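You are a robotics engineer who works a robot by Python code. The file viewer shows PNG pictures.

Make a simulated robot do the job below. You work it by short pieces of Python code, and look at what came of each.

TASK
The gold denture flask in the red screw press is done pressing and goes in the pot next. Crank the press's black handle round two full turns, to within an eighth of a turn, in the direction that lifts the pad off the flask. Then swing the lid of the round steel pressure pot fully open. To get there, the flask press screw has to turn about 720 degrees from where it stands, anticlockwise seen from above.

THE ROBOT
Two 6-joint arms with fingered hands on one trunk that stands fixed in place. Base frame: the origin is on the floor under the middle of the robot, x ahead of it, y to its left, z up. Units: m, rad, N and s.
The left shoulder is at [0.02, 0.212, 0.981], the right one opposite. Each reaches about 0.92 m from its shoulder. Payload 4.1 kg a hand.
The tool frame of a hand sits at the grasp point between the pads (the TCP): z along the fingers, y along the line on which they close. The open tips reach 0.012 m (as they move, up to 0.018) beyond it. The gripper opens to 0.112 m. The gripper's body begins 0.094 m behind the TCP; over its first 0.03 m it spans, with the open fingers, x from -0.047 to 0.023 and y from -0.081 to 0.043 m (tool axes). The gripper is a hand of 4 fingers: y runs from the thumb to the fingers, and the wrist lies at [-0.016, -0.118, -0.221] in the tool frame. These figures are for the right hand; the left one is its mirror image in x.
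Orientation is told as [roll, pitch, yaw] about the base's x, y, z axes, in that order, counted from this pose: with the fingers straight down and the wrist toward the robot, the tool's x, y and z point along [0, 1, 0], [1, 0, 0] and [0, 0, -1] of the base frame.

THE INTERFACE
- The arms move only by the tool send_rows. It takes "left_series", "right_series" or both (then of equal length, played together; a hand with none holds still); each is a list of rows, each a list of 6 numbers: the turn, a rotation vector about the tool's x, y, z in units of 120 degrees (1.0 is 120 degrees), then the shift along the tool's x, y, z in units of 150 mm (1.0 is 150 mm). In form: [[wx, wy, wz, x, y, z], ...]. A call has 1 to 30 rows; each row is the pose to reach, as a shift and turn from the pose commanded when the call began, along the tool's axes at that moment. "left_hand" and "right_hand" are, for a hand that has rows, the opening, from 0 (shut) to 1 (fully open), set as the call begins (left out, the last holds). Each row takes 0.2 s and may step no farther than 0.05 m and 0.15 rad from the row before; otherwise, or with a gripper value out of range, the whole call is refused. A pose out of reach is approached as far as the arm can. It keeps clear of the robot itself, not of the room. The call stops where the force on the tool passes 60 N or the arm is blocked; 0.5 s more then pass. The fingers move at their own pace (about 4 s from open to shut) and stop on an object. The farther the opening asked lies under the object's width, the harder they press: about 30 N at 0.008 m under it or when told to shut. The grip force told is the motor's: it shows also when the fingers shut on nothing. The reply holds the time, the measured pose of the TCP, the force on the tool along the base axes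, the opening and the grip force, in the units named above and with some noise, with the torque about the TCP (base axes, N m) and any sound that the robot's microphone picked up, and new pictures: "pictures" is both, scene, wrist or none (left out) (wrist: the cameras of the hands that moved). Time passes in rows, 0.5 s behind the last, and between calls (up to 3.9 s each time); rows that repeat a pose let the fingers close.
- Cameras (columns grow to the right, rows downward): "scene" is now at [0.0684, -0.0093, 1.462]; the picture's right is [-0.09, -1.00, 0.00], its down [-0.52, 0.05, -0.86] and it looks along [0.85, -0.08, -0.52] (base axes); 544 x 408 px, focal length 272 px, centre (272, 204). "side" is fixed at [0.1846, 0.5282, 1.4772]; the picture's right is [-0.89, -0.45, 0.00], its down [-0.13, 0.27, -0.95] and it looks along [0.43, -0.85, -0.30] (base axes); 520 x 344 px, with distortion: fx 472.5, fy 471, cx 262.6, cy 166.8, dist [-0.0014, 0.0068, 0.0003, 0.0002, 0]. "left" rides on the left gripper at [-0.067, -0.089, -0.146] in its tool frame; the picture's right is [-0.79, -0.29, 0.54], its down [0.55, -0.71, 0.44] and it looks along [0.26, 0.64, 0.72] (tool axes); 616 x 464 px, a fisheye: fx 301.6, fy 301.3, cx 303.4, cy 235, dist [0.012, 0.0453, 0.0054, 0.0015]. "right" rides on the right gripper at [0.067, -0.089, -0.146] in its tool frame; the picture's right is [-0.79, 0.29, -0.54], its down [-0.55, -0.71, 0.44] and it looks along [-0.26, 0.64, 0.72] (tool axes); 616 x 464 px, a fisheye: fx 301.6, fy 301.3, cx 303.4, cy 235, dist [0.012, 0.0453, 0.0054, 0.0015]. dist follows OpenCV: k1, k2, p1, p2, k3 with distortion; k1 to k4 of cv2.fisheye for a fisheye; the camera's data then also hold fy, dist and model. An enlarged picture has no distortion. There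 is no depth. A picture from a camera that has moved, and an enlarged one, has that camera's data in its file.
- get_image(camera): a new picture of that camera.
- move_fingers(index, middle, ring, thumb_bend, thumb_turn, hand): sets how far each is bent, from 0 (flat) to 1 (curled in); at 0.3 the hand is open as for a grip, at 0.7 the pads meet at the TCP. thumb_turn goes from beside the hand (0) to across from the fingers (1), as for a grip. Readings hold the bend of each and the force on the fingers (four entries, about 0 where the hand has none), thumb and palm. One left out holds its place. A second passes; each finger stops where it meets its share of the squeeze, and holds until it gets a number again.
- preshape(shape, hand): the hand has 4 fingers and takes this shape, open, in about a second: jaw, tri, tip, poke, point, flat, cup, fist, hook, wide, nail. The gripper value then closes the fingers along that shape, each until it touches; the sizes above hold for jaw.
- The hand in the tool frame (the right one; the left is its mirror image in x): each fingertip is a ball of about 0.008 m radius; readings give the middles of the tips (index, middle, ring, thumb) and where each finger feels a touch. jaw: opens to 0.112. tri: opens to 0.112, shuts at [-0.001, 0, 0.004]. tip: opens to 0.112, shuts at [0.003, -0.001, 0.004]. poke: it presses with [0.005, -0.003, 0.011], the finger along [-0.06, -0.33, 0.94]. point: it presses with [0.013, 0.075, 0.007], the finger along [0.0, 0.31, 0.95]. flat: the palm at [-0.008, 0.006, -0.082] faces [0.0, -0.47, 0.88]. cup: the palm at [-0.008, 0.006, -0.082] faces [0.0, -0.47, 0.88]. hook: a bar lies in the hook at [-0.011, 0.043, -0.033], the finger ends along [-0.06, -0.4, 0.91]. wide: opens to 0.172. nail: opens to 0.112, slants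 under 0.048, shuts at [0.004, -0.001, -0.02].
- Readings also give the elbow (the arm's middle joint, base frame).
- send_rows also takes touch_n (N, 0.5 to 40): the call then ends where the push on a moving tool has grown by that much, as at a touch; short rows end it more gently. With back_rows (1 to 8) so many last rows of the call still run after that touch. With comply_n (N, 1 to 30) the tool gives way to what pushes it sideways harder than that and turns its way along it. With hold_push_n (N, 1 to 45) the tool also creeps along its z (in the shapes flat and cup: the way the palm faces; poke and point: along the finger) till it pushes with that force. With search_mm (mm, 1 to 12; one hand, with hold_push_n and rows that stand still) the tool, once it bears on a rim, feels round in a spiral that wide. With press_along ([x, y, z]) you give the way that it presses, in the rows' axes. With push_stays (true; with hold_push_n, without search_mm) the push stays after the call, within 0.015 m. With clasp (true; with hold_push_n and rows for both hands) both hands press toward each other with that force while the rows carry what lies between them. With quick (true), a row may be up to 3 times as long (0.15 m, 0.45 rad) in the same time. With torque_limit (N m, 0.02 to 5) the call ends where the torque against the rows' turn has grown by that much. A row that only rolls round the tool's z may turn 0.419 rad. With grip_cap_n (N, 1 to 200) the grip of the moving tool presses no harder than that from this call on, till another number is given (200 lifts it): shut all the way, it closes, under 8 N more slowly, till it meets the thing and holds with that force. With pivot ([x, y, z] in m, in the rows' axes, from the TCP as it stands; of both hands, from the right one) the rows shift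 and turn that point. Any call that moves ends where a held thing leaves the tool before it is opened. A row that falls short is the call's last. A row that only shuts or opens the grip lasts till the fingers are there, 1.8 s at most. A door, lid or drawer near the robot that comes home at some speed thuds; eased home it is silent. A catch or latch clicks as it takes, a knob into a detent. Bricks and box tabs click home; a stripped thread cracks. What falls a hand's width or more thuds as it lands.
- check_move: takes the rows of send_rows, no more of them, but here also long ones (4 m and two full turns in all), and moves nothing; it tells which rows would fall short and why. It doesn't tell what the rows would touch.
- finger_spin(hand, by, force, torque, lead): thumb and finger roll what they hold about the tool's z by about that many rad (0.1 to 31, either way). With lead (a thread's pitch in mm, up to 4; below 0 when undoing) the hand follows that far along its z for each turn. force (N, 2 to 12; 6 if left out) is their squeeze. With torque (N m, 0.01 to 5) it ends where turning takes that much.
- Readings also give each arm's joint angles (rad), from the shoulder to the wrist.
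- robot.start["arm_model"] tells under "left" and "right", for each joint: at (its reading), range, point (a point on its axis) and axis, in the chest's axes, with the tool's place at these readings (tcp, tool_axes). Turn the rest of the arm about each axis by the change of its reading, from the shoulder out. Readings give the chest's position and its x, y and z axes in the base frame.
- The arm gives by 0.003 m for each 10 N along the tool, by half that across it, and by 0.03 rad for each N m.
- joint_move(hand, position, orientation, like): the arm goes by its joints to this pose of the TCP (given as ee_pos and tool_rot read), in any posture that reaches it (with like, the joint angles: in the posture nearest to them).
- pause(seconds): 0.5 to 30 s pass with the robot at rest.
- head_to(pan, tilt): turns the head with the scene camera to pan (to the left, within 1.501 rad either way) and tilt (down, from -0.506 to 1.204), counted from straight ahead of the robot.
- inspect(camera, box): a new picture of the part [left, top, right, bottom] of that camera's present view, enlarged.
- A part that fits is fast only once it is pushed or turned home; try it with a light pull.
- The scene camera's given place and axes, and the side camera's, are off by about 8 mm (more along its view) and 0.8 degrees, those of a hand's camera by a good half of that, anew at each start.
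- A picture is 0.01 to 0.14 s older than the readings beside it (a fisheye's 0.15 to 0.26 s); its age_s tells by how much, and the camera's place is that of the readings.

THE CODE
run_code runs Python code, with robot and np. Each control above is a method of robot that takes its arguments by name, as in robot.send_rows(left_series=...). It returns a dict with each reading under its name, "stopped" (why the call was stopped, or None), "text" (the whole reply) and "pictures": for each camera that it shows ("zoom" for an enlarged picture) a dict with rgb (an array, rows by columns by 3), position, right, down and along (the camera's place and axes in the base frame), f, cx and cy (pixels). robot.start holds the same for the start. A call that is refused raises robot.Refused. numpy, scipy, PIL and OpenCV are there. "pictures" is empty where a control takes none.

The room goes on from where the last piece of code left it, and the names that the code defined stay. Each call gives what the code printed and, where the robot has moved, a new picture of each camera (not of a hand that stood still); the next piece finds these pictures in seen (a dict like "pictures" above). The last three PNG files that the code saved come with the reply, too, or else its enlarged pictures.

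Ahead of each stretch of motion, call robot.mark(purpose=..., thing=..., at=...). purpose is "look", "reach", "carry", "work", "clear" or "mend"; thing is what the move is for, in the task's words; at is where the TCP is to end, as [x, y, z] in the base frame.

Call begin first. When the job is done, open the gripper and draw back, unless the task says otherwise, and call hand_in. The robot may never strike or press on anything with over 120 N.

Request:
begin()

```text
The code runs in /workdir/runs/start0.
time_s: 0.0
left_ee_pos: [0.3126, 0.0755, 1.2481]
left_tool_rot: [-0.002, 0.001, -0.194]
left_contact_force: [0.1, -1.2, 0.1]
left_torque: [0.03, 0.01, -0.01]
left_gripper_width: 0.1117
left_grip_force: 0.1
left_shape: jaw
left_bend: [0.3, 0.3, 0.3, 0.3, 0.97]
left_finger forces: [0.0, 0.1, 0.0, 0.0, 0.0, 0.1]
left_fingertips: [[-0.0115, 0.062, 0.0037], [0.0104, 0.0635, 0.0038], [0.0334, 0.064, 0.0001], [-0.0005, -0.0645, 0.0019]]
left_joint angles: [-1.124, -0.026, 0.0, 1.672, -0.658, 1.405, 0.897]
left_elbow: [0.0307, 0.3153, 1.3403]
right_ee_pos: [0.2357, -0.4117, 1.2492]
right_tool_rot: [-0.001, -0.002, 0.001]
right_contact_force: [0.4, 0.1, -0.3]
right_torque: [-0.01, -0.01, 0.01]
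right_gripper_width: 0.1115
right_grip_force: 0.0
right_shape: jaw
right_bend: [0.3, 0.3, 0.3, 0.3, 0.97]
right_finger forces: [0.1, 0.0, 0.1, 0.0, 0.1, 0.1]
right_fingertips: [[0.0119, 0.0627, 0.0038], [-0.0108, 0.0634, 0.0038], [-0.0344, 0.0639, -0.0001], [0.0008, -0.0634, 0.0021]]
right_joint angles: [-0.23, -0.463, 0.0, 1.55, -0.419, 1.456, 0.031]
right_elbow: [-0.11, -0.3588, 1.2967]
chest position: [0.0003, -0.0007, 0.9803]
chest axes: [[1.0, 0.0, 0.0], [0.0, 1.0, 0.0], [0.0, 0.0, 1.0]]
head pan, tilt: [-0.094, 0.545]
at 0 s; pictures: scene, right, left, side
```

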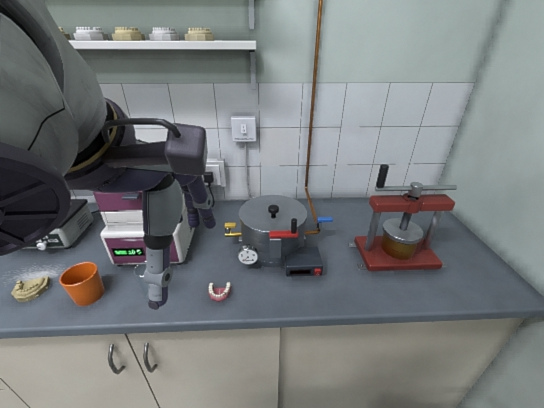

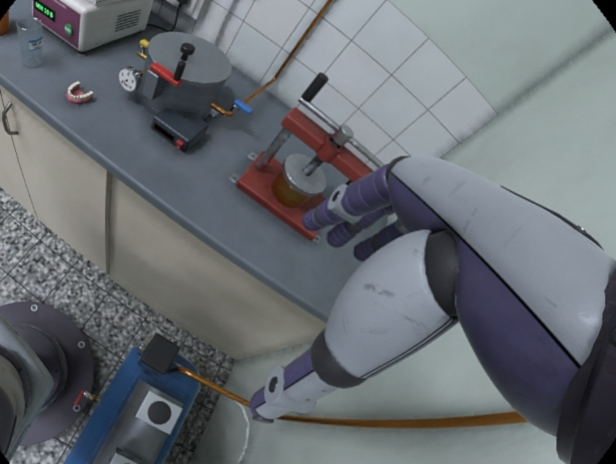

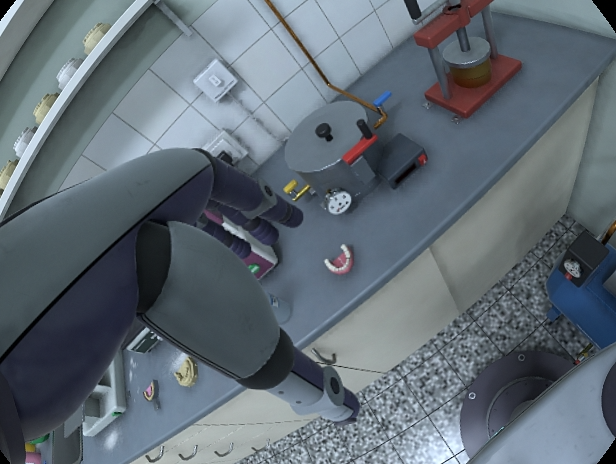

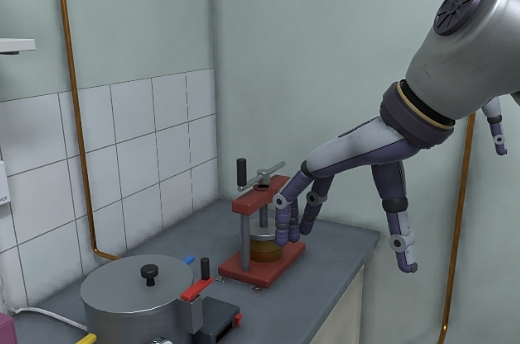

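```python
from PIL import Image
import json
print(robot.start.keys())
print(json.dumps(robot.start['arm_model'], default=lambda o: np.array(o).tolist())[:3500])
Z={}
def zoom(cam, box, name):
    r=robot.inspect(camera=cam, box=box)
    p=r['pictures']['zoom']; Z[name]=p
    Image.fromarray(np.array(p['rgb']).astype(np.uint8)).save(name+'.png')
    print(name, {k:(v if k!='rgb' else np.array(v).shape) for k,v in p.items()})
    return p
zoom('scene',[340,150,480,280],'s_press')
zoom('scene',[210,180,350,290],'s_pot')
zoom('side',[70,230,260,344],'d_pot')
```

```text
dict_keys(['stopped', 'text', 'time_s', 'left_ee_pos', 'left_tool_rot', 'left_contact_force', 'left_torque', 'left_gripper_width', 'left_grip_force', 'left_shape', 'left_bend', 'left_finger forces', 'left_fingertips', 'left_joint angles', 'left_elbow', 'right_ee_pos', 'right_tool_rot', 'right_contact_force', 'right_torque', 'right_gripper_width', 'right_grip_force', 'right_shape', 'right_bend', 'right_finger forces', 'right_fingertips', 'right_joint angles', 'right_elbow', 'chest position', 'chest axes', 'head pan, tilt', 'pictures', 'arm_model'])
{"left": {"at": [-1.12382, -0.02705, 0.0, 1.6722, -0.65886, 1.40482, 0.8971], "range": [[-2.25147, 2.25147], [-1.46608, 2.05949], [0.0, 0.0], [0.03491, 2.56563], [-2.86234, 2.86234], [-2.00713, 2.00713], [-3.00197, 3.00197]], "point": [[0.02, 0.1566, -0.1514], [0.02, 0.2119, 0.0], [0.0187, 0.2528, 0.1039], [0.0314, 0.3176, 0.3586], [0.0713, 0.2495, 0.4149], [0.1994, 0.1142, 0.4898], [0.2408, 0.106, 0.4339]], "axis": [[0.0, 0.3429, 0.9394], [0.9018, 0.4061, -0.1482], [0.0, 0.0, 0.0], [0.9018, 0.4061, -0.1482], [-0.4311, 0.8702, -0.2385], [0.7327, 0.4919, 0.4703], [-0.5906, 0.1162, 0.7986]], "slides": [false, false, false, false, false, false, false], "tcp": [0.3122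, 0.0751, 0.2685], "tool_axes": [[0.1928, 0.9812, -0.0001], [0.9812, -0.1928, 0.0001], [0.0001, -0.0002, -1.0]]}, "right": {"at": [-0.23021, -0.46286, 0.0, 1.54985, -0.41905, 1.45491, 0.03072], "range": [[-2.25147, 2.25147], [-1.46608, 2.05949], [0.0, 0.0], [0.03491, 2.56563], [-2.86234, 2.86234], [-2.00713, 2.00713], [-3.00197, 3.00197]], "point": [[0.02, -0.1566, -0.1514], [0.02, -0.2119, 0.0], [-0.0285, -0.2569, 0.09], [-0.1101, -0.3603, 0.3177], [-0.0491, -0.3723, 0.392], [0.1169, -0.429, 0.4898], [0.1591, -0.4291, 0.434]], "axis": [[0.0, 0.3429, -0.9394], [-0.2281, 0.9146, 0.3339], [0.0, 0.0, 0.0], [-0.2281, 0.9146, 0.3339], [0.8619, 0.0302, 0.5062], [-0.0241, 0.9995, -0.0186], [0.6028, -0.0003, -0.7979]], "slides": [false, false, false, false, false, false, false], "tcp": [0.2354, -0.4126, 0.2686], "tool_axes": [[0.0004, 1.0, -0.0001], [1.0, -0.0004, 0.0012], [0.0012, -0.0001, -1.0]]}}
s_press {'position': array([ 0.0684, -0.0093,  1.462 ]), 'right': array([-0.094 , -0.9956,  0.    ]), 'down': array([-0.5154,  0.0487, -0.8556]), 'along': array([ 0.8518, -0.0804, -0.5177]), 'f': 854.0, 'cx': -161.1, 'cy': 169.5, 'age_s': 0.047, 'rgb': (408, 544, 3)}
s_pot {'position': array([ 0.0684, -0.0093,  1.462 ]), 'right': array([-0.094 , -0.9956,  0.    ]), 'down': array([-0.5154,  0.0487, -0.8556]), 'along': array([ 0.8518, -0.0804, -0.5177]), 'f': 1009.3, 'cx': 242.3, 'cy': 89.0, 'age_s': 0.047, 'rgb': (408, 544, 3)}
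d_pot {'position': array([0.1846, 0.5282, 1.4772]), 'right': array([-0.8934, -0.4493,  0.    ]), 'down': array([-0.1348,  0.268 , -0.9539]), 'along': array([ 0.4286, -0.8522, -0.3   ]), 'f': 1292.9, 'cx': 527.0, 'cy': -142.9, 'age_s': 0.045, 'rgb': (347, 520, 3)}
at 0 s; pictures: s_press.png, s_pot.png, d_pot.png
```

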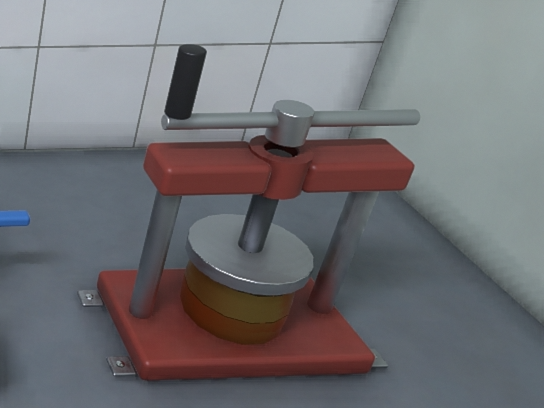

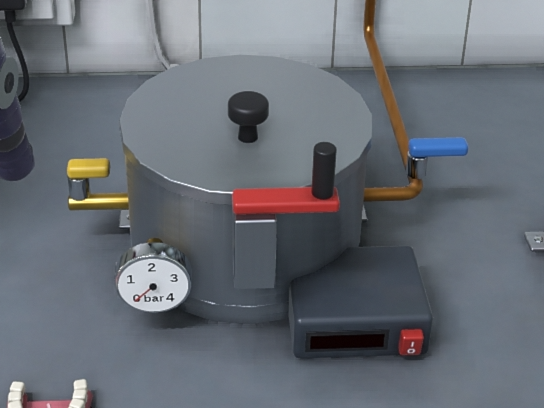

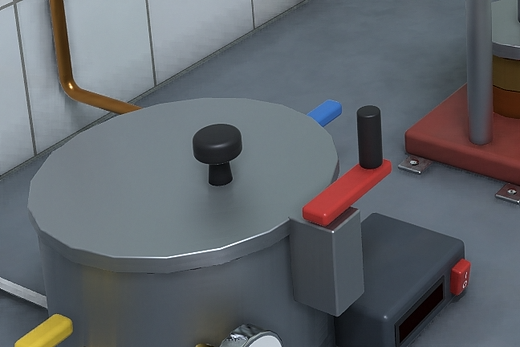

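```python
zoom('side',[200,145,320,300],'d_press')
zoom('right',[110,20,260,160],'r_pot')
zoom('left',[270,85,430,225],'l_pot')
```

```text
d_press {'position': array([0.1846, 0.5282, 1.4772]), 'right': array([-0.8934, -0.4493,  0.    ]), 'down': array([-0.1348,  0.268 , -0.9539]), 'along': array([ 0.4286, -0.8522, -0.3   ]), 'f': 1053.9, 'cx': 265.7, 'cy': 48.7, 'age_s': 0.045, 'rgb': (347, 520, 3)}
r_pot {'position': array([ 0.1462, -0.345 ,  1.3947]), 'right': array([ 0.2856, -0.792 ,  0.5397]), 'down': array([-0.71  , -0.5532, -0.436 ]), 'along': array([ 0.6438, -0.2586, -0.7202]), 'f': 850.1, 'cx': 741.5, 'cy': 829.0, 'age_s': 0.242, 'rgb': (616, 616, 3)}
l_pot {'position': array([0.2127, 0.0276, 1.3967]), 'right': array([-0.4344, -0.7231, -0.537 ]), 'down': array([-0.5921,  0.6786, -0.4348]), 'along': array([ 0.6788,  0.1291, -0.7228]), 'f': 1021.3, 'cx': 123.0, 'cy': 617.2, 'age_s': 0.203, 'rgb': (616, 616, 3)}
at 0 s; pictures: d_press.png, r_pot.png, l_pot.png
```

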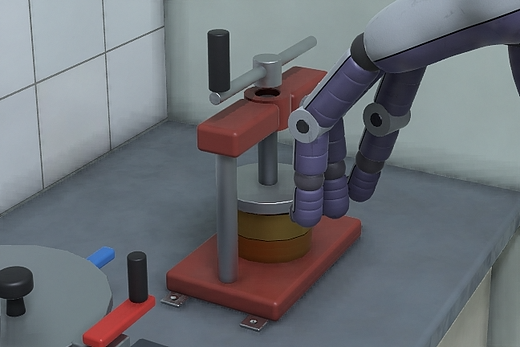

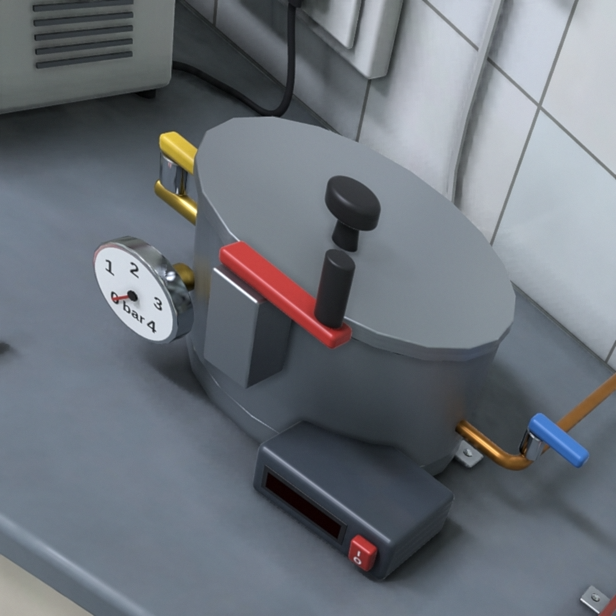

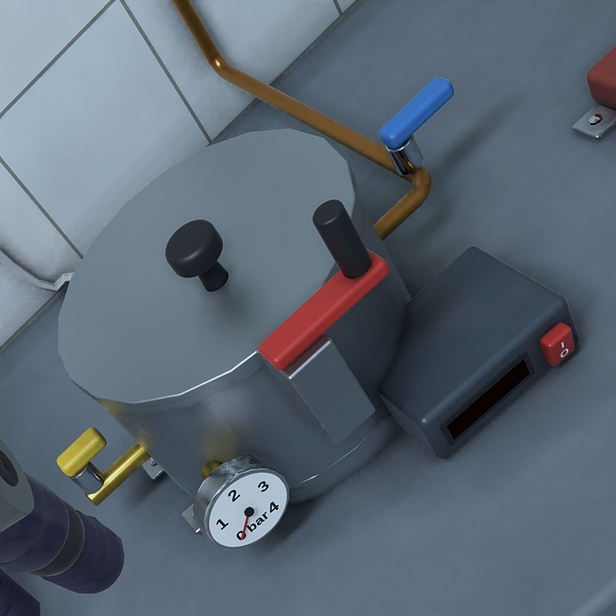

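```python
zoom('right',[225,60,395,230],'r_press')
zoom('left',[395,0,535,130],'l_press')
zoom('scene',[365,155,465,225],'s_press2')
```

```text
r_press {'position': array([ 0.1462, -0.345 ,  1.3947]), 'right': array([ 0.2856, -0.792 ,  0.5397]), 'down': array([-0.71  , -0.5532, -0.436 ]), 'along': array([ 0.6438, -0.2586, -0.7202]), 'f': 943.7, 'cx': 282.9, 'cy': 631.4, 'age_s': 0.242, 'rgb': (616, 616, 3)}
l_press {'position': array([0.2127, 0.0276, 1.3967]), 'right': array([-0.4344, -0.7231, -0.537 ]), 'down': array([-0.5921,  0.6786, -0.4348]), 'along': array([ 0.6788,  0.1291, -0.7228]), 'f': 747.7, 'cx': -243.7, 'cy': 883.9, 'age_s': 0.203, 'rgb': (616, 616, 3)}
s_press2 {'position': array([ 0.0684, -0.0093,  1.462 ]), 'right': array([-0.094 , -0.9956,  0.    ]), 'down': array([-0.5154,  0.0487, -0.8556]), 'along': array([ 0.8518, -0.0804, -0.5177]), 'f': 1480.3, 'cx': -505.9, 'cy': 280.2, 'age_s': 0.047, 'rgb': (408, 544, 3)}
at 0 s; pictures: r_press.png, l_press.png, s_press2.png
```

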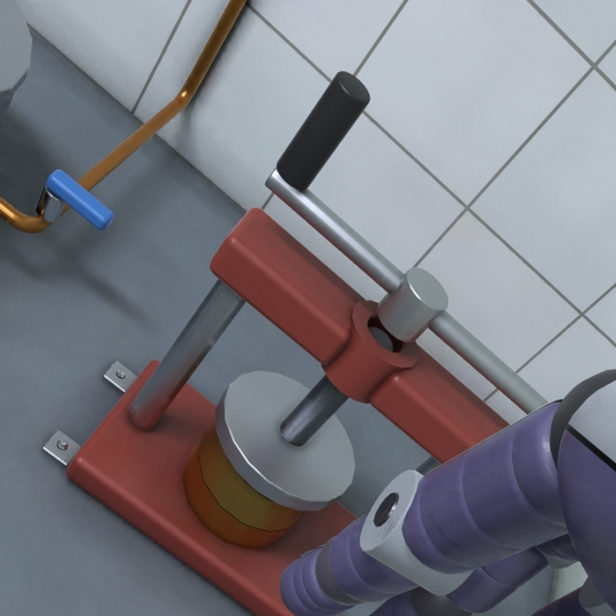

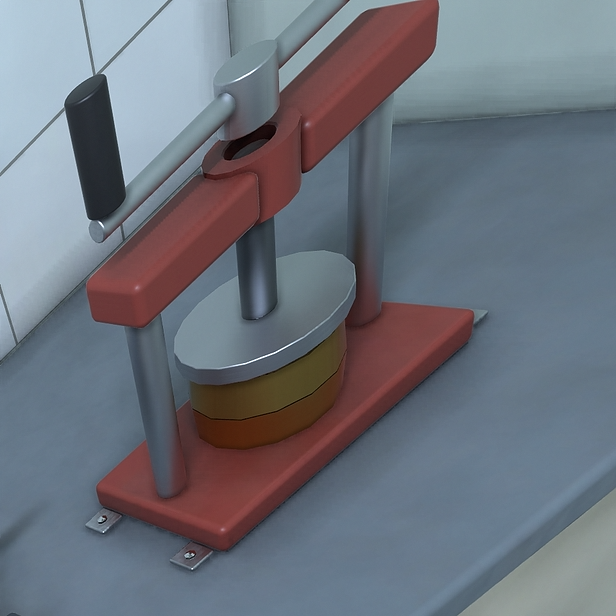

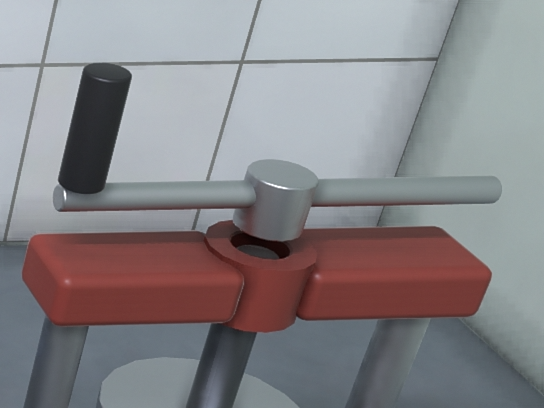

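```python
from scipy.spatial.transform import Rotation as Rot
from scipy.optimize import least_squares
np.set_printoptions(precision=4, suppress=True, linewidth=160)
def ray(p,u,v):
    d=np.array(p['along'])+np.array(p['right'])*(u-p['cx'])/p['f']+np.array(p['down'])*(v-p['cy'])/p['f']
    return np.array(p['position']), d/np.linalg.norm(d)
def proj(p,X):
    d=np.array(X)-p['position']
    return np.array([p['cx']+p['f']*(d@p['right'])/(d@p['along']), p['cy']+p['f']*(d@p['down'])/(d@p['along'])])
def tri(obs):
    A=np.zeros((3,3));b=np.zeros(3)
    for n,(u,v) in obs.items():
        o,d=ray(Z[n],u,v); M=np.eye(3)-np.outer(d,d);A+=M;b+=M@o
    X=np.linalg.solve(A,b)
    return X,[round(float(np.linalg.norm(np.cross(X-ray(Z[n],*uv)[0],ray(Z[n],*uv)[1]))),4) for n,uv in obs.items()]
OBS={
'htop':{'s_press2':(107,71),'d_press':(218,32),'r_press':(351,86),'l_press':(85,88)},
'hbot':{'s_press2':(82,184),'d_press':(220,88),'r_press':(293,176),'l_press':(107,206)},
'hub':{'s_press2':(283,174),'d_press':(267,58),'r_press':(427,289),'l_press':(246,63)},
'barn':{'s_press2':(59,198),'d_press':(215,98),'r_press':(271,179),'l_press':(96,232)},
'barf':{'s_press2':(496,189),'d_press':(313,41)},
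'bolt1':{'s_press':(89,296),'d_press':(174,298),'r_press':(121,375),'l_press':(102,520)},
'bolt2':{'s_press':(120,364),'d_press':(253,321),'r_press':(62,446),'l_press':(190,555)},
'padc':{'s_press':(251,247),'d_press':(268,181),'r_press':(294,434),'l_press':(259,308)},
'ktop':{'s_pot':(248,101),'d_pot':(217,135),'r_pot':(354,198),'l_pot':(192,243)},
'kbase':{'s_pot':(248,137),'d_pot':(220,180),'r_pot':(345,242),'l_pot':(215,280)},
'ltop':{'s_pot':(325,148),'d_pot':(368,110),'r_pot':(339,260),'l_pot':(328,212)},
'gauge':{'s_pot':(153,287),'r_pot':(132,296),'l_pot':(249,512)},
'sw':{'s_pot':(411,345),'d_pot':(463,277),'r_pot':(361,555),'l_pot':(561,346)},
'bolt1b':{'s_pot':(538,239),'d_pot':(413,163),'r_pot':(596,598),'l_pot':(595,119)},
}
for k,o in OBS.items(): print(k,*tri(o))
camof=lambda n:n[0]
def ba(OBS, sig):
    cams=sorted(sig); names=list(OBS)
    x0=np.concatenate([np.zeros(6*len(cams))]+[tri(OBS[k])[0] for k in names])
    def corr(p,c):
        R=Rot.from_rotvec(c[3:]).as_matrix()
        q=dict(p); q['position']=np.array(p['position'])+c[:3]
        for a in('right','down','along'): q[a]=R@np.array(p[a])
        return q
    def res(x):
        r=[]
        C={c:x[6*i:6*i+6] for i,c in enumerate(cams)}
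        for c in cams: r+=list(C[c][:3]/sig[c][0])+list(C[c][3:]/sig[c][1])
        for j,k in enumerate(names):
            X=x[6*len(cams)+3*j:][:3]
            for n,uv in OBS[k].items():
                r+=list((proj(corr(Z[n],C[camof(n)]),X)-uv)/1.5)
        return np.array(r)
    s=least_squares(res,x0)
    cov=np.linalg.inv(s.jac.T@s.jac)
    C={c:s.x[6*i:6*i+6] for i,c in enumerate(cams)}
    P={k:s.x[6*len(cams)+3*j:][:3] for j,k in enumerate(names)}
    sd=np.sqrt(np.diag(cov))
    for j,k in enumerate(names): print(k,P[k],sd[6*len(cams)+3*j:][:3])
    print(C, s.cost)
    return C,P,corr
sig={'s':(0.005,0.008),'d':(0.005,0.008),'r':(0.003,0.005),'l':(0.003,0.005)}
C,P,corr=ba(OBS,sig)
```

```text
htop [ 0.6746 -0.3467  1.1866] [0.0059, 0.0073, 0.0046, 0.0056]
hbot [ 0.6754 -0.3483  1.1271] [0.0056, 0.0069, 0.0037, 0.0043]
hub [ 0.6712 -0.4475  1.1305] [0.005, 0.0068, 0.0038, 0.0052]
barn [ 0.6764 -0.3391  1.1186] [0.006, 0.0063, 0.0047, 0.0048]
barf [ 0.6759 -0.5713  1.1127] [0.0042, 0.0042]
bolt1 [ 0.7262 -0.3281  0.886 ] [0.008, 0.0078, 0.0038, 0.0036]
bolt2 [ 0.6279 -0.3242  0.8862] [0.0071, 0.0068, 0.0037, 0.0039]
padc [ 0.6719 -0.4487  0.9847] [0.0049, 0.007, 0.0034, 0.0049]
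ktop [ 0.7166 -0.0692  1.0468] [0.0107, 0.0073, 0.0055, 0.0015]
kbase [ 0.7178 -0.0687  1.0143] [0.0102, 0.0088, 0.0047, 0.0024]
ltop [ 0.6247 -0.1134  1.066 ] [0.0085, 0.0069, 0.005, 0.0026]
gauge [0.6236 0.0065 0.9521] [0.007, 0.0055, 0.0032]
sw [ 0.596  -0.1829  0.9018] [0.0081, 0.007, 0.0035, 0.0027]
bolt1b [ 0.7275 -0.3286  0.8852] [0.0075, 0.0077, 0.0042, 0.0042]
htop [ 0.6736 -0.345   1.1874] [0.0051 0.0034 0.0032]
hbot [ 0.6751 -0.3466  1.1275] [0.0052 0.0035 0.0036]
hub [ 0.6708 -0.4459  1.131 ] [0.0055 0.0042 0.0038]
barn [ 0.6764 -0.3377  1.1187] [0.0052 0.0034 0.0037]
barf [ 0.6662 -0.5567  1.1209] [0.007  0.0065 0.0047]
bolt1 [ 0.725  -0.3262  0.8872] [0.0061 0.0039 0.0057]
bolt2 [ 0.6269 -0.3226  0.8873] [0.0051 0.0036 0.0054]
padc [ 0.6717 -0.4472  0.9854] [0.0058 0.0045 0.005 ]
ktop [ 0.7142 -0.0675  1.048 ] [0.0051 0.0028 0.004 ]
kbase [ 0.7153 -0.0668  1.016 ] [0.0052 0.0028 0.0042]
ltop [ 0.6228 -0.1115  1.0674] [0.0043 0.0026 0.0037]
gauge [0.6292 0.0111 0.9433] [0.005  0.0028 0.005 ]
sw [ 0.5945 -0.1812  0.9033] [0.0045 0.0029 0.0049]
bolt1b [ 0.726  -0.3268  0.8866] [0.006  0.0039 0.0057]
{'d': array([ 0.0007, -0.0033,  0.0024, -0.0001, -0.0063, -0.0025]), 'l': array([ 0.0019, -0.0001, -0.0043,  0.0036, -0.0011,  0.0008]), 'r': array([ 0.0002, -0.0005,  0.003 ,  0.0007,  0.0002, -0.0026]), 's': array([-0.0065,  0.0048,  0.0013, -0.0061,  0.0075,  0.0093])} 14.22908672276295
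at 0 s; pictures: none, as the robot has not moved
```

```python
AM=robot.start['arm_model']; CH=np.array([0,0,0.981])
def fk(side,q,pts=False):
    m=AM[side]; T=np.eye(4); out=[]
    for i in range(7):
        p=np.array(m['point'][i]); a=np.array(m['axis'][i])
        out.append(T[:3,:3]@p+T[:3,3]+CH)
        if np.linalg.norm(a)<.5: continue
        R=Rot.from_rotvec(a/np.linalg.norm(a)*(q[i]-m['at'][i])).as_matrix()
        M=np.eye(4);M[:3,:3]=R;M[:3,3]=p-R@p;T=T@M
    pos=T[:3,:3]@np.array(m['tcp'])+T[:3,3]+CH
    R=T[:3,:3]@np.array(m['tool_axes']).T
    return (pos,R,out) if pts else (pos,R)
R0=np.array([[0,1,0],[1,0,0],[0,0,-1.]]).T
def rpy2R(r): return Rot.from_euler('xyz',r).as_matrix()@R0
def R2rpy(R): return Rot.from_matrix(R@R0.T).as_euler('xyz')
IDX=[0,1,3,4,5,6]
def ik(side,pos,R,q0):
    rg=np.array(AM[side]['range'])[IDX]
    def f(x):
        q=np.zeros(7);q[IDX]=x;p,Rr=fk(side,q)
        return np.r_[p-pos,0.25*Rot.from_matrix(Rr@R.T).as_rotvec()]
    s=least_squares(f,np.clip(np.array(q0)[IDX],rg[:,0]+1e-4,rg[:,1]-1e-4),bounds=(rg[:,0],rg[:,1]))
    q=np.zeros(7);q[IDX]=s.x
    return q,np.linalg.norm(s.fun)
def cz(n): return corr(Z[n],C[n[0]])
def onz(p,u,v,z):
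    o,d=ray(p,u,v); return o+d*(z-o[2])/d[2]
Z['s0']=robot.start['pictures']['scene']
for uv in [(300,198),(360,197),(447,196),(480,232),(540,293),(300,318),(500,310),(100,325)]:
    print(uv,onz(cz('s0'),*uv,0.883))
for uv in [(60,149),(140,148),(400,195),(543,328)]:
    print(uv,onz(cz('s_press'),*uv,0.883))
zoom('scene',[232,188,316,251],'s_lid')
zoom('side',[360,10,520,170],'d_wrist')
zoom('side',[70,245,220,344],'d_lid')
```

```text
(300, 198) [ 1.0421 -0.2107  0.883 ]
(360, 197) [ 1.0317 -0.468   0.883 ]
(447, 196) [ 1.0125 -0.8473  0.883 ]
(480, 232) [ 0.761  -0.8025  0.883 ]
(540, 293) [ 0.4955 -0.7663  0.883 ]
(300, 318) [ 0.4716 -0.1114  0.883 ]
(500, 310) [ 0.454 -0.616  0.883]
(100, 325) [0.4908 0.3612 0.883 ]
(60, 149) [ 1.0333 -0.3918  0.883 ]
(140, 148) [ 1.028  -0.5015  0.883 ]
(400, 195) [ 0.8903 -0.7816  0.883 ]
(543, 328) [ 0.6471 -0.7684  0.883 ]
s_lid {'position': array([ 0.0684, -0.0093,  1.462 ]), 'right': array([-0.094 , -0.9956,  0.    ]), 'down': array([-0.5154,  0.0487, -0.8556]), 'along': array([ 0.8518, -0.0804, -0.5177]), 'f': 1762.3, 'cx': 259.0, 'cy': 103.6, 'age_s': 0.047, 'rgb': (408, 544, 3)}
d_wrist {'position': array([0.1846, 0.5282, 1.4772]), 'right': array([-0.8934, -0.4493,  0.    ]), 'down': array([-0.1348,  0.268 , -0.9539]), 'along': array([ 0.4286, -0.8522, -0.3   ]), 'f': 1020.2, 'cx': -59.4, 'cy': 339.6, 'age_s': 0.045, 'rgb': (347, 520, 3)}
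d_lid {'position': array([0.1846, 0.5282, 1.4772]), 'right': array([-0.8934, -0.4493,  0.    ]), 'down': array([-0.1348,  0.268 , -0.9539]), 'along': array([ 0.4286, -0.8522, -0.3   ]), 'f': 1637.6, 'cx': 667.4, 'cy': -270.6, 'age_s': 0.045, 'rgb': (347, 520, 3)}
at 0 s; pictures: s_lid.png, d_wrist.png, d_lid.png
```

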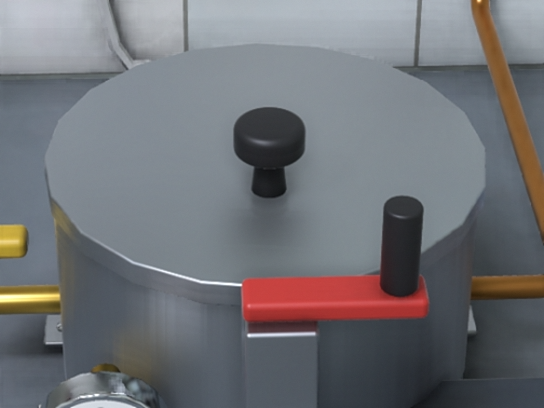

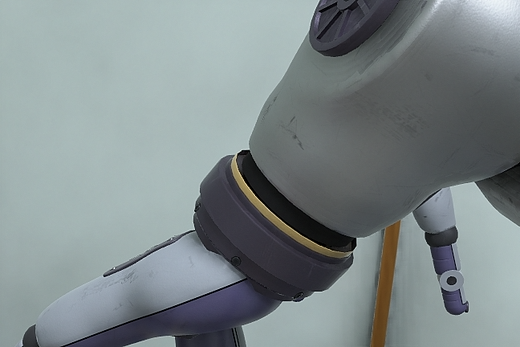

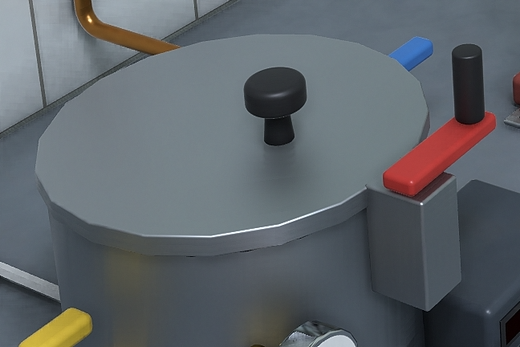

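```python
def fitc(P2):
    P2=np.array(P2)[:,:2]
    s=least_squares(lambda x:np.linalg.norm(P2-x[:2],axis=1)-x[2],[*P2.mean(0),0.1]); return s.x, np.abs(s.fun).max()
a=[onz(cz('s_lid'),*uv,1.016) for uv in [(45,158),(58,120),(88,89),(140,64),(197,48),(262,43),(325,46),(385,61),(435,85),(470,115),(485,150),(483,190),(458,226),(50,196),(77,232),(128,261),(195,280)]]
print(fitc(a))
b=[onz(cz('d_lid'),*uv,1.016) for uv in [(36,172),(40,137),(68,100),(118,70),(182,47),(250,35),(315,37),(372,50),(412,77),(428,112),(51,203),(88,225),(146,236),(214,234),(285,221),(348,197)]]
print(fitc(b))
for uv in [(243,281),(424,277),(248,305),(428,301)]: print('latch',onz(cz('s_lid'),*uv,1.027))
for uv in [(384,174),(412,184),(496,116)]: print('latch',onz(cz('d_lid'),*uv,1.027))
# sizes
def width(n,a,b,X):
    p=cz(n);o,d1=ray(p,*a);_,d2=ray(p,*b);return np.arccos(d1@d2)*np.linalg.norm(X-o)
print('knob',width('s_lid',(233,135),(305,135),P['ktop']),'stem',width('s_lid',(252,185),(286,185),P['kbase']))
print('handle',width('d_press',(207.5,60),(230,60),P['htop']),width('r_press',(305,122),(337,143),P['htop']))
st=robot.start
RL=rpy2R(st['left_tool_rot']);pL=np.array(st['left_ee_pos'])
fl=pL+RL@np.array([0.016,-0.05,-0.135]);print(proj(cz('d_wrist'),fl))
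print('flange',width('d_wrist',(200,192),(340,280),fl),'housing',width('d_wrist',(262,115),(410,213),fl))
HUB=np.array([0.671,-0.446]);RAD=0.1
def crankR(yaw,alpha):
    # forward (wrist->handle) direction in tool frame
    ft=np.array([0,0.63,0.777]);ft/=np.linalg.norm(ft); xt=np.array([1.,0,0])
    f=np.array([np.cos(yaw)*np.cos(alpha),np.sin(yaw)*np.cos(alpha),-np.sin(alpha)])
    up=np.array([np.cos(yaw)*np.sin(alpha),np.sin(yaw)*np.sin(alpha),np.cos(alpha)])
    return np.c_[f,up,np.cross(f,up)]@np.c_[ft,xt,np.cross(ft,xt)].T
G=np.array([0,0.015,-0.058])
for yaw in [-40,-20,0,15,30]:
  for q0 in ([0,0,0,1.2,-0.4,0.8,1.5],[0,0,0,1.2,-0.4,0.8,-1.5]):
    R=crankR(np.radians(yaw),np.radians(15));q=q0;Q=[];E=[]
    for th in np.radians(np.arange(90,451,20)):
        h=np.r_[HUB+RAD*np.array([np.cos(th),np.sin(th)]),1.187]
        q,e=ik('right',h-R@G,R,q);Q.append(q);E.append(e)
    Q=np.array(Q);print(yaw,max(E).round(4),Q.min(0),Q.max(0))
```

```text
(array([ 0.7443, -0.0688,  0.1029]), np.float64(0.0014075318606977527))
(array([ 0.744 , -0.0658,  0.1019]), np.float64(0.0015984488205219444))
latch [ 0.6325 -0.0494  1.027 ]
latch [ 0.6295 -0.1233  1.027 ]
latch [ 0.6167 -0.0502  1.027 ]
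latch [ 0.6137 -0.1223  1.027 ]
latch [ 0.6321 -0.048   1.027 ]
latch [ 0.6144 -0.0468  1.027 ]
latch [ 0.6116 -0.1194  1.027 ]
knob 0.03168541338053733 stem 0.015307244087131714
handle 0.02214749138783176 0.01980686241289923
[221.4619 262.815 ]
flange 0.06631721864294178 housing 0.06914667752949023
-40 0.0743 [-0.1855  0.218   0.      0.8411 -1.6466  0.5133  3.002 ] [ 0.2091  0.8671  0.      1.7103 -1.5337  0.9218  3.002 ]
-40 0.0086 [-0.1153  0.2085  0.      1.0271 -2.3307  0.5181 -3.002 ] [ 0.297   0.7921  0.      1.9915 -1.8572  0.9562 -2.5104]
-20 0.0583 [-0.0557  0.1206  0.      1.0636 -1.7661  0.0253  3.002 ] [ 0.3711  0.7076  0.      1.835  -1.6583  0.4516  3.002 ]
-20 0.0223 [ 0.0477  0.1281  0.      1.0997 -2.8623 -0.0381 -3.002 ] [ 0.4363  0.6923  0.      1.9593 -2.0034  0.5226 -2.1485]
0 0.0136 [-0.0015  0.1411  0.      0.4996 -0.3023 -0.0393  0.1523] [0.4089 0.7965 0.     1.6497 1.0275 0.5718 1.5283]
0 0.0136 [-0.0015  0.1411  0.      0.4996 -0.3022 -0.0393  0.1523] [0.4089 0.7965 0.     1.6497 1.0275 0.5718 1.5283]
15 0.0167 [0.103  0.2012 0.     0.0888 0.4698 0.3887 0.0626] [0.5093 0.9622 0.     1.4711 1.0439 1.0867 0.7851]
15 0.0167 [0.103  0.2012 0.     0.0888 0.4698 0.3887 0.0626] [0.5093 0.9622 0.     1.4711 1.0439 1.0867 0.7851]
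30 0.0466 [0.1974 0.3001 0.     0.0538 0.6707 0.7916 0.053 ] [0.5718 0.9692 0.     1.2703 1.0117 1.4324 0.6202]
30 0.0466 [0.1974 0.3001 0.     0.0538 0.6707 0.7916 0.053 ] [0.5718 0.9692 0.     1.2703 1.0117 1.4324 0.6202]
at 0 s; pictures: none, as the robot has not moved
```

```python
def jac(side,q):
    p,R=fk(side,q);J=[]
    for i in IDX:
        d=np.array(q,float);d[i]+=1e-5;p2,R2=fk(side,d)
        J.append(np.r_[(p2-p),0.25*Rot.from_matrix(R2@R.T).as_rotvec()]/1e-5)
    return np.array(J).T
smin=lambda side,q:np.linalg.svd(jac(side,q))[1][-1]
import time;t=time.time()
for alpha in [12,20,30]:
 for yaw in [-50,-35,-20,-5,10]:
  for q0 in ([0,0.4,0,1.4,-1.2,0.8,2.5],[0,0.4,0,1.4,1.2,-0.6,0],[0,0.4,0,1.4,0.5,0.8,0.5]):
    R=crankR(np.radians(yaw),np.radians(alpha));q=q0;Q=[];E=[];S=[]
    for th in np.radians(np.arange(90,451,30)):
        h=np.r_[HUB+RAD*np.array([np.cos(th),np.sin(th)]),1.187]
        q,e=ik('right',h-R@G,R,q);Q.append(q);E.append(e);S.append(smin('right',q))
    Q=np.array(Q)[:,IDX]
    if max(E)<0.02: print(alpha,yaw,max(E).round(4),min(S).round(3),Q.min(0).round(2),Q.max(0).round(2))
print(time.time()-t)
```

```text
12 -50 0.0063 0.001 [-0.22  0.32  0.03  1.31 -1.11 -0.83] [ 0.16  1.09  1.52  1.97 -0.7   0.14]
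12 -50 0.0063 0.001 [-0.22  0.32  0.03  1.31 -1.11 -0.83] [ 0.16  1.09  1.52  1.97 -0.7   0.14]
12 -35 0.0 0.03 [-0.17  0.22  0.53  1.21 -0.81 -0.8 ] [ 0.26  0.84  1.63  2.04 -0.35  0.16]
12 -35 0.0 0.03 [-0.17  0.22  0.53  1.21 -0.81 -0.8 ] [ 0.26  0.84  1.63  2.04 -0.35  0.16]
12 -20 0.0156 0.0 [-0.08  0.15  0.74  1.02 -0.48 -1.62] [0.43 0.74 1.68 2.86 0.04 0.27]
12 -20 0.0156 0.0 [-0.08  0.15  0.74  1.02 -0.48 -1.62] [0.43 0.74 1.68 2.86 0.04 0.27]
12 -5 0.0145 0.0 [ 0.    0.12  1.09 -1.49 -0.33 -1.39] [0.41 0.68 1.87 2.6  0.12 2.68]
12 -5 0.0145 0.0 [ 0.    0.12  1.09 -1.49 -0.33 -1.39] [0.41 0.68 1.87 2.6  0.12 2.68]
12 10 0.0097 0.025 [ 0.08  0.15  0.92 -1.89 -0.68  1.9 ] [ 0.58  0.75  1.96 -0.77 -0.28  3.  ]
12 10 0.0043 0.0 [ 0.09  0.19  0.11  0.53  0.26 -0.11] [0.5  0.96 1.53 1.24 0.87 0.74]
12 10 0.0043 0.0 [ 0.09  0.19  0.11  0.53  0.26 -0.11] [0.5  0.96 1.53 1.24 0.87 0.74]
20 -50 0.0178 0.0 [-0.2   0.31  0.03  1.55 -1.09 -0.93] [ 0.18  1.07  1.42  2.11 -0.74 -0.05]
20 -50 0.0178 0.0 [-0.2   0.31  0.03  1.55 -1.09 -0.93] [ 0.18  1.07  1.42  2.11 -0.74 -0.05]
20 -35 0.0 0.025 [-0.14  0.21  0.3   1.56 -0.78 -1.13] [ 0.3   0.91  1.52  2.37 -0.39 -0.15]
20 -35 0.0 0.025 [-0.14  0.21  0.3   1.56 -0.78 -1.13] [ 0.3   0.91  1.52  2.37 -0.39 -0.15]
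20 -20 0.0164 0.002 [-0.03  0.14  0.6   1.73 -0.46 -1.63] [ 0.44  0.78  1.59  2.86 -0.   -0.4 ]
20 -20 0.0164 0.002 [-0.03  0.14  0.6   1.73 -0.46 -1.63] [ 0.44  0.78  1.59  2.86 -0.   -0.4 ]
20 10 0.0147 0.0 [0.02 0.17 0.13 0.29 0.26 0.33] [0.45 0.94 1.52 0.79 1.02 0.93]
20 10 0.0147 0.0 [0.02 0.17 0.13 0.29 0.26 0.33] [0.45 0.94 1.52 0.79 1.02 0.93]
30 -35 0.0158 0.0 [-0.11  0.22  0.07  1.94 -1.05 -1.37] [ 0.32  0.99  1.41  2.61 -0.55 -0.5 ]
30 -35 0.0158 0.0 [-0.11  0.22  0.07  1.94 -1.05 -1.37] [ 0.32  0.99  1.41  2.61 -0.55 -0.5 ]
30 -5 0.0127 0.0 [-0.05  0.13  0.23 -1.37  0.15  1.11] [0.28 0.92 1.86 0.08 0.95 2.66]
30 -5 0.0127 0.0 [-0.05  0.13  0.23 -1.37  0.15  1.11] [0.28 0.92 1.86 0.08 0.95 2.66]
16.153011560440063
at 0 s; pictures: none, as the robot has not moved
```

```python
import cv2
p=zoom('side',[265,100,440,280],'d_hand')
pc=cz('d_hand')
def rectify(pc,pos,R,xpl,yr=(-0.1,0.1),zr=(-0.16,0.03),s=4000):
    ys=np.arange(yr[0],yr[1],1/s);zs=np.arange(zr[0],zr[1],1/s)
    Y,Zz=np.meshgrid(ys,zs);X=pos+np.stack([np.full_like(Y,xpl),Y,Zz],-1)@R.T
    d=X-pc['position'];w=d@pc['along']
    u=pc['cx']+pc['f']*(d@pc['right'])/w;v=pc['cy']+pc['f']*(d@pc['down'])/w
    im=cv2.remap(np.array(pc['rgb']).astype(np.uint8),u.astype(np.float32),v.astype(np.float32),cv2.INTER_CUBIC)
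    for y in np.arange(yr[0],yr[1],0.02):
        c=int((y-yr[0])*s);cv2.line(im,(c,0),(c,im.shape[0]),(255,255,0),1);cv2.putText(im,'%d'%round(y*1000),(c+2,12),0,0.4,(255,0,0))
    for z in np.arange(zr[0],zr[1],0.02):
        c=int((z-zr[0])*s);cv2.line(im,(0,c),(im.shape[1],c),(255,255,0),1);cv2.putText(im,'%d'%round(z*1000),(2,c+12),0,0.4,(255,0,0))
    return im,(lambda y,z:(int((y-yr[0])*s),int((z-zr[0])*s)))
im,f=rectify(pc,pL,RL,0.036)
for t in st['left_fingertips'][2:3]: cv2.circle(im,f(t[1],t[2]),32,(0,255,0),1)
cv2.circle(im,f(0.006,-0.082),3,(0,255,0),-1)
Image.fromarray(im).save('rect.png')
```

```text
d_hand {'position': array([0.1846, 0.5282, 1.4772]), 'right': array([-0.8934, -0.4493,  0.    ]), 'down': array([-0.1348,  0.268 , -0.9539]), 'along': array([ 0.4286, -0.8522, -0.3   ]), 'f': 907.0, 'cx': 87.4, 'cy': 128.6, 'age_s': 0.045, 'rgb': (347, 520, 3)}
at 0 s; pictures: d_hand.png, rect.png
```

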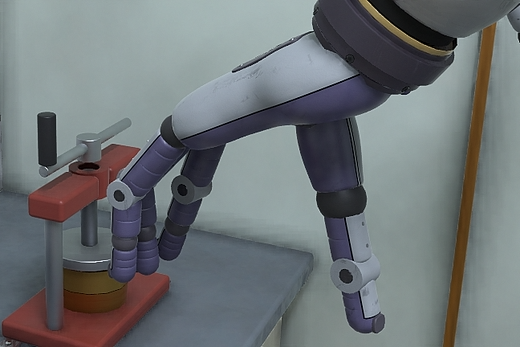

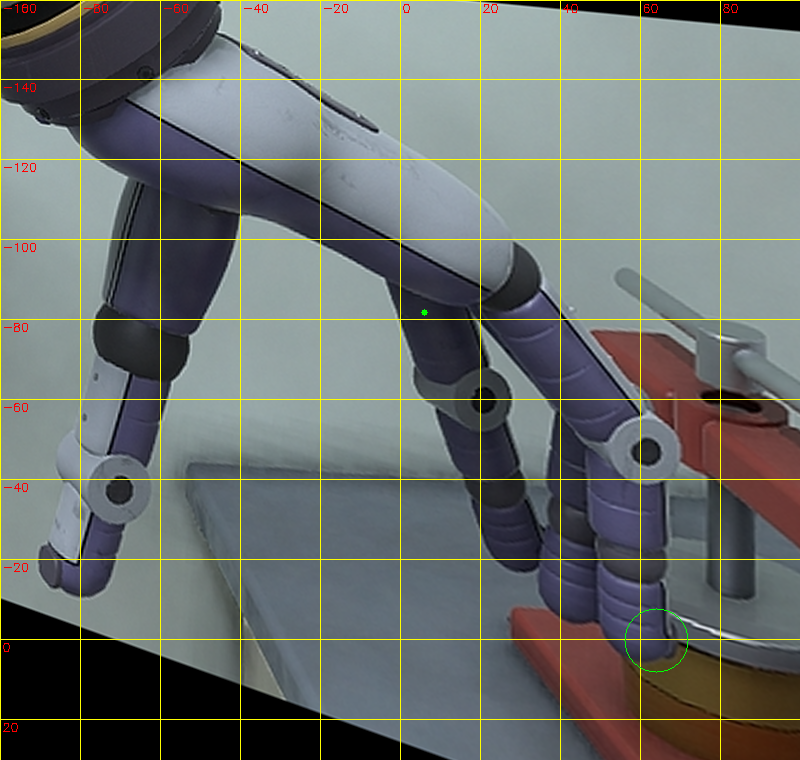

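```python
G=np.array([0,0.011,-0.064])
def crankR2(yaw,alpha,roll):
    return crankR(np.radians(yaw),np.radians(alpha))@Rot.from_rotvec(np.radians(roll)*np.array([0,0.63,0.777])).as_matrix()
for alpha,roll in [(6,0),(9,0),(12,0)]:
 for yaw in [-42,-38,-34,-30]:
    R=crankR2(yaw,alpha,roll);q=[0,0.4,0,1.4,1.2,-0.6,0];Q=[];E=[];S=[];W=[]
    for th in np.radians(np.arange(90,450,30)):
        h=np.r_[HUB+RAD*np.array([np.cos(th),np.sin(th)]),1.187]
        q,e=ik('right',h-R@G,R,q);Q.append(q);E.append(e);S.append(smin('right',q));W.append(fk('right',q,True)[2])
    Q=np.array(Q)[:,IDX];W=np.array(W)
    print(alpha,yaw,max(E).round(4),np.round(S,3),Q.min(0).round(2),Q.max(0).round(2),'elbow z',W[:,3,2].min().round(3),'wrist z',W[:,5,2].min().round(3))
```

```text
6 -42 0.0 [0.076 0.081 0.078 0.07  0.06  0.049 0.042 0.038 0.033 0.032 0.048 0.064] [-0.19  0.29  0.4   1.04 -0.99 -0.52] [ 0.19  0.94  1.63  1.72 -0.51  0.34] elbow z 1.156 wrist z 1.192
6 -38 0.0 [0.071 0.075 0.072 0.064 0.054 0.043 0.035 0.033 0.032 0.035 0.047 0.061] [-0.18  0.27  0.5   0.98 -0.92 -0.52] [ 0.21  0.88  1.66  1.74 -0.42  0.37] elbow z 1.17 wrist z 1.192
6 -34 0.0 [0.066 0.069 0.066 0.058 0.047 0.036 0.027 0.026 0.029 0.033 0.043 0.056] [-0.16  0.24  0.57  0.91 -0.84 -0.56] [ 0.23  0.84  1.69  1.79 -0.33  0.42] elbow z 1.179 wrist z 1.192
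6 -30 0.0 [0.06  0.063 0.06  0.052 0.042 0.03  0.019 0.02  0.025 0.03  0.038 0.05 ] [-0.15  0.22  0.62  0.81 -0.77 -0.65] [ 0.26  0.81  1.71  1.89 -0.23  0.5 ] elbow z 1.184 wrist z 1.192
9 -42 0.0 [0.074 0.078 0.075 0.067 0.056 0.046 0.041 0.039 0.031 0.029 0.046 0.063] [-0.19  0.28  0.34  1.16 -0.96 -0.66] [ 0.2   0.95  1.6   1.87 -0.51  0.25] elbow z 1.151 wrist z 1.203
9 -38 0.0 [0.069 0.072 0.069 0.06  0.049 0.039 0.034 0.034 0.033 0.034 0.046 0.059] [-0.17  0.26  0.45  1.12 -0.89 -0.68] [ 0.23  0.89  1.63  1.9  -0.42  0.27] elbow z 1.166 wrist z 1.203
9 -34 0.0 [0.063 0.066 0.062 0.053 0.042 0.031 0.026 0.029 0.031 0.034 0.043 0.055] [-0.16  0.24  0.53  1.06 -0.81 -0.74] [ 0.26  0.85  1.65  1.97 -0.32  0.3 ] elbow z 1.177 wrist z 1.203
9 -30 0.0 [0.057 0.059 0.055 0.046 0.035 0.023 0.018 0.023 0.028 0.032 0.039 0.049] [-0.14  0.22  0.59  0.99 -0.73 -0.85] [ 0.3   0.82  1.67  2.09 -0.21  0.33] elbow z 1.182 wrist z 1.203
12 -42 0.0 [0.072 0.076 0.073 0.064 0.053 0.045 0.041 0.04  0.027 0.021 0.044 0.061] [-0.18  0.28  0.24  1.26 -0.94 -0.8 ] [ 0.22  0.98  1.56  2.01 -0.51  0.15] elbow z 1.141 wrist z 1.213
12 -38 0.0 [0.067 0.07  0.066 0.057 0.046 0.037 0.035 0.037 0.032 0.031 0.045 0.059] [-0.17  0.25  0.39  1.23 -0.86 -0.82] [ 0.25  0.91  1.59  2.05 -0.41  0.15] elbow z 1.16 wrist z 1.213
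12 -34 0.0 [0.062 0.064 0.059 0.05  0.038 0.029 0.028 0.032 0.033 0.035 0.044 0.054] [-0.15  0.23  0.48  1.2  -0.78 -0.89] [ 0.28  0.86  1.61  2.13 -0.32  0.16] elbow z 1.172 wrist z 1.213
12 -30 0.0 [0.055 0.057 0.052 0.042 0.03  0.021 0.021 0.028 0.032 0.034 0.04  0.048] [-0.13  0.21  0.55  1.17 -0.69 -1.01] [ 0.33  0.83  1.63  2.25 -0.21  0.17] elbow z 1.178 wrist z 1.213
at 0 s; pictures: none, as the robot has not moved
```

```python
def links(side,q):
    m=AM[side]; T=np.eye(4); Ts=[]
    for i in range(7):
        p=np.array(m['point'][i]); a=np.array(m['axis'][i])
        if np.linalg.norm(a)>.5:
            R=Rot.from_rotvec(a/np.linalg.norm(a)*(q[i]-m['at'][i])).as_matrix()
            M=np.eye(4);M[:3,:3]=R;M[:3,3]=p-R@p;T=T@M
        Ts.append(T)
    p4,a4,p5=map(np.array,(m['point'][4],m['axis'][4],m['point'][5]))
    fe=p4+a4*((p5-p4)@a4)
    tr=lambda i,p:Ts[i][:3,:3]@np.array(p)+Ts[i][:3,3]+CH
    return dict(elbow=tr(3,m['point'][3]),f0=tr(4,p4),f1=tr(4,fe),wrist=tr(5,p5),fl=tr(6,m['point'][6]))
RC=crankR2(-38,10,0);q=[0,0.4,0,1.4,1.2,-0.6,0]
for th in np.arange(90,450,45):
    e_=np.array([np.cos(np.radians(th)),np.sin(np.radians(th))])
    q,e=ik('right',np.r_[HUB+RAD*e_,1.187]-RC@G,RC,q);L=links('right',q)
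    print(th,q.round(2),{k:v.round(3) for k,v in L.items()},'barend',(HUB-0.11*e_).round(3))
print(links('right',st['right_joint angles']));print(links('left',st['left_joint angles']))
zoom('scene',[0,0,272,320],'s_larm')
```

```text
90 [-0.17  0.55  0.    1.23  1.33 -0.85  0.04] {'elbow': array([ 0.244, -0.277,  1.273]), 'f0': array([ 0.338, -0.268,  1.295]), 'f1': array([ 0.522, -0.224,  1.268]), 'wrist': array([ 0.512, -0.22 ,  1.206]), 'fl': array([ 0.567, -0.26 ,  1.194])} barend [ 0.671 -0.556]
135 [-0.15  0.36  0.    1.54  1.22 -0.86  0.2 ] {'elbow': array([ 0.182, -0.304,  1.305]), 'f0': array([ 0.278, -0.292,  1.315]), 'f1': array([ 0.456, -0.246,  1.267]), 'wrist': array([ 0.441, -0.249,  1.206]), 'fl': array([ 0.497, -0.29 ,  1.194])} barend [ 0.749 -0.524]
180 [-0.    0.26  0.    1.61  1.15 -0.72  0.23] {'elbow': array([ 0.149, -0.332,  1.311]), 'f0': array([ 0.246, -0.334,  1.319]), 'f1': array([ 0.428, -0.315,  1.266]), 'wrist': array([ 0.412, -0.32 ,  1.206]), 'fl': array([ 0.467, -0.36 ,  1.194])} barend [ 0.781 -0.446]
225 [ 0.16  0.33  0.    1.4   1.21 -0.52  0.12] {'elbow': array([ 0.174, -0.352,  1.292]), 'f0': array([ 0.268, -0.373,  1.306]), 'f1': array([ 0.454, -0.391,  1.267]), 'wrist': array([ 0.441, -0.39 ,  1.206]), 'fl': array([ 0.497, -0.431,  1.194])} barend [ 0.749 -0.368]
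270 [ 0.23  0.54  0.    0.99  1.56 -0.41 -0.28] {'elbow': array([ 0.238, -0.363,  1.244]), 'f0': array([ 0.324, -0.396,  1.274]), 'f1': array([ 0.51 , -0.44 ,  1.265]), 'wrist': array([ 0.512, -0.42 ,  1.206]), 'fl': array([ 0.567, -0.46 ,  1.194])} barend [ 0.671 -0.336]
315 [ 0.2   0.79  0.    0.57  1.91 -0.48 -0.67] {'elbow': array([ 0.304, -0.346,  1.184]), 'f0': array([ 0.383, -0.379,  1.229]), 'f1': array([ 0.566, -0.427,  1.254]), 'wrist': array([ 0.582, -0.391,  1.206]), 'fl': array([ 0.638, -0.431,  1.194])} barend [ 0.593 -0.368]
360 [ 0.07  0.9   0.    0.43  1.87 -0.61 -0.66] {'elbow': array([ 0.333, -0.303,  1.165]), 'f0': array([ 0.411, -0.328,  1.216]), 'f1': array([ 0.596, -0.356,  1.255]), 'wrist': array([ 0.612, -0.32 ,  1.206]), 'fl': array([ 0.667, -0.36 ,  1.194])} barend [ 0.561 -0.446]
405 [-0.08  0.76  0.    0.79  1.54 -0.73 -0.27] {'elbow': array([ 0.302, -0.275,  1.219]), 'f0': array([ 0.391, -0.282,  1.257]), 'f1': array([ 0.581, -0.269,  1.265]), 'wrist': array([ 0.582, -0.249,  1.206]), 'fl': array([ 0.638, -0.29 ,  1.194])} barend [ 0.593 -0.524]
{'elbow': array([-0.1102, -0.3603,  1.2987]), 'f0': array([-0.0492, -0.3723,  1.373 ]), 'f1': array([ 0.1154, -0.3666,  1.4696]), 'wrist': array([ 0.1168, -0.429 ,  1.4708]), 'fl': array([ 0.159 , -0.4291,  1.4149])}
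{'elbow': array([0.0316, 0.3173, 1.3397]), 'f0': array([0.0715, 0.2491, 1.3959]), 'f1': array([0.1537, 0.083 , 1.4413]), 'wrist': array([0.1996, 0.1137, 1.4706]), 'fl': array([0.2409, 0.1055, 1.4147])}
s_larm {'position': array([ 0.0684, -0.0093,  1.462 ]), 'right': array([-0.094 , -0.9956,  0.    ]), 'down': array([-0.5154,  0.0487, -0.8556]), 'along': array([ 0.8518, -0.0804, -0.5177]), 'f': 346.9, 'cx': 346.8, 'cy': 260.1, 'age_s': 0.047, 'rgb': (408, 544, 3)}
at 0 s; pictures: s_larm.png
```

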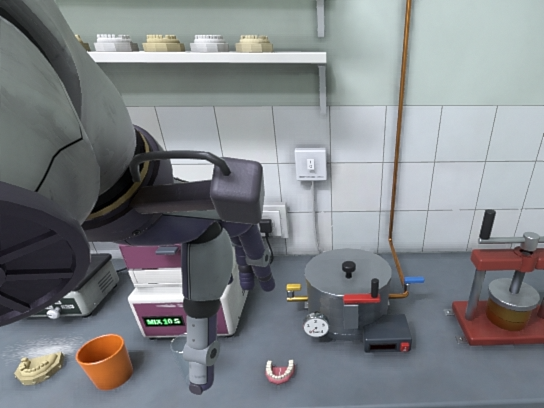

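```python
HND=np.array([0.6745,-0.346,1.187])
pre=HND-RC@G+np.array([-0.10,-0.015,0.025])
qpre,e=ik('right',pre,RC,[-0.15,0.36,0,1.54,1.22,-0.86,0.2]);print(pre,qpre,e,R2rpy(RC))
q0=np.array(st['right_joint angles'])
for s in np.linspace(0,1,11):
    p_,R_=fk('right',q0+(qpre-q0)*s);print(round(s,1),p_,R_[:,2])
print(rpy2R(st['left_tool_rot']).T, np.array(AM['left']['tool_axes']))
```

```text
[ 0.6378 -0.3484  1.2046] [-0.2065  0.2813  0.      1.5865  1.2793 -0.9047  0.1364] 7.373983942002296e-10 [ 1.4347  0.1096 -1.5602]
0.0 [ 0.2351 -0.4126  1.2494] [ 0.      0.0001 -1.    ]
0.1 [ 0.3078 -0.3567  1.2614] [ 0.1469  0.1611 -0.9759]
0.2 [ 0.3708 -0.3034  1.2805] [ 0.2698  0.3421 -0.9001]
0.3 [ 0.4261 -0.26    1.3042] [ 0.3745  0.5108 -0.7738]
0.4 [ 0.4764 -0.232   1.328 ] [ 0.4713  0.6379 -0.609 ]
0.5 [ 0.5233 -0.2219  1.346 ] [ 0.5705  0.7016 -0.4269]
0.6 [ 0.5665 -0.2292  1.3521] [ 0.6773  0.69   -0.2552]
0.7 [ 0.6038 -0.251   1.3414] [ 0.7885  0.6027 -0.1224]
0.8 [ 0.6311 -0.2822  1.3119] [ 0.8916  0.4498 -0.0521]
0.9 [ 0.6438 -0.3168  1.2646] [ 0.9667  0.2495 -0.0568]
1.0 [ 0.6378 -0.3484  1.2046] [ 0.9905  0.0253 -0.1349]
[[ 0.1928  0.9812 -0.002 ]
 [ 0.9812 -0.1928 -0.001 ]
 [-0.0014 -0.0018 -1.    ]] [[ 0.1928  0.9812 -0.0001]
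 [ 0.9812 -0.1928  0.0001]
 [ 0.0001 -0.0002 -1.    ]]
at 0 s; pictures: none, as the robot has not moved
```

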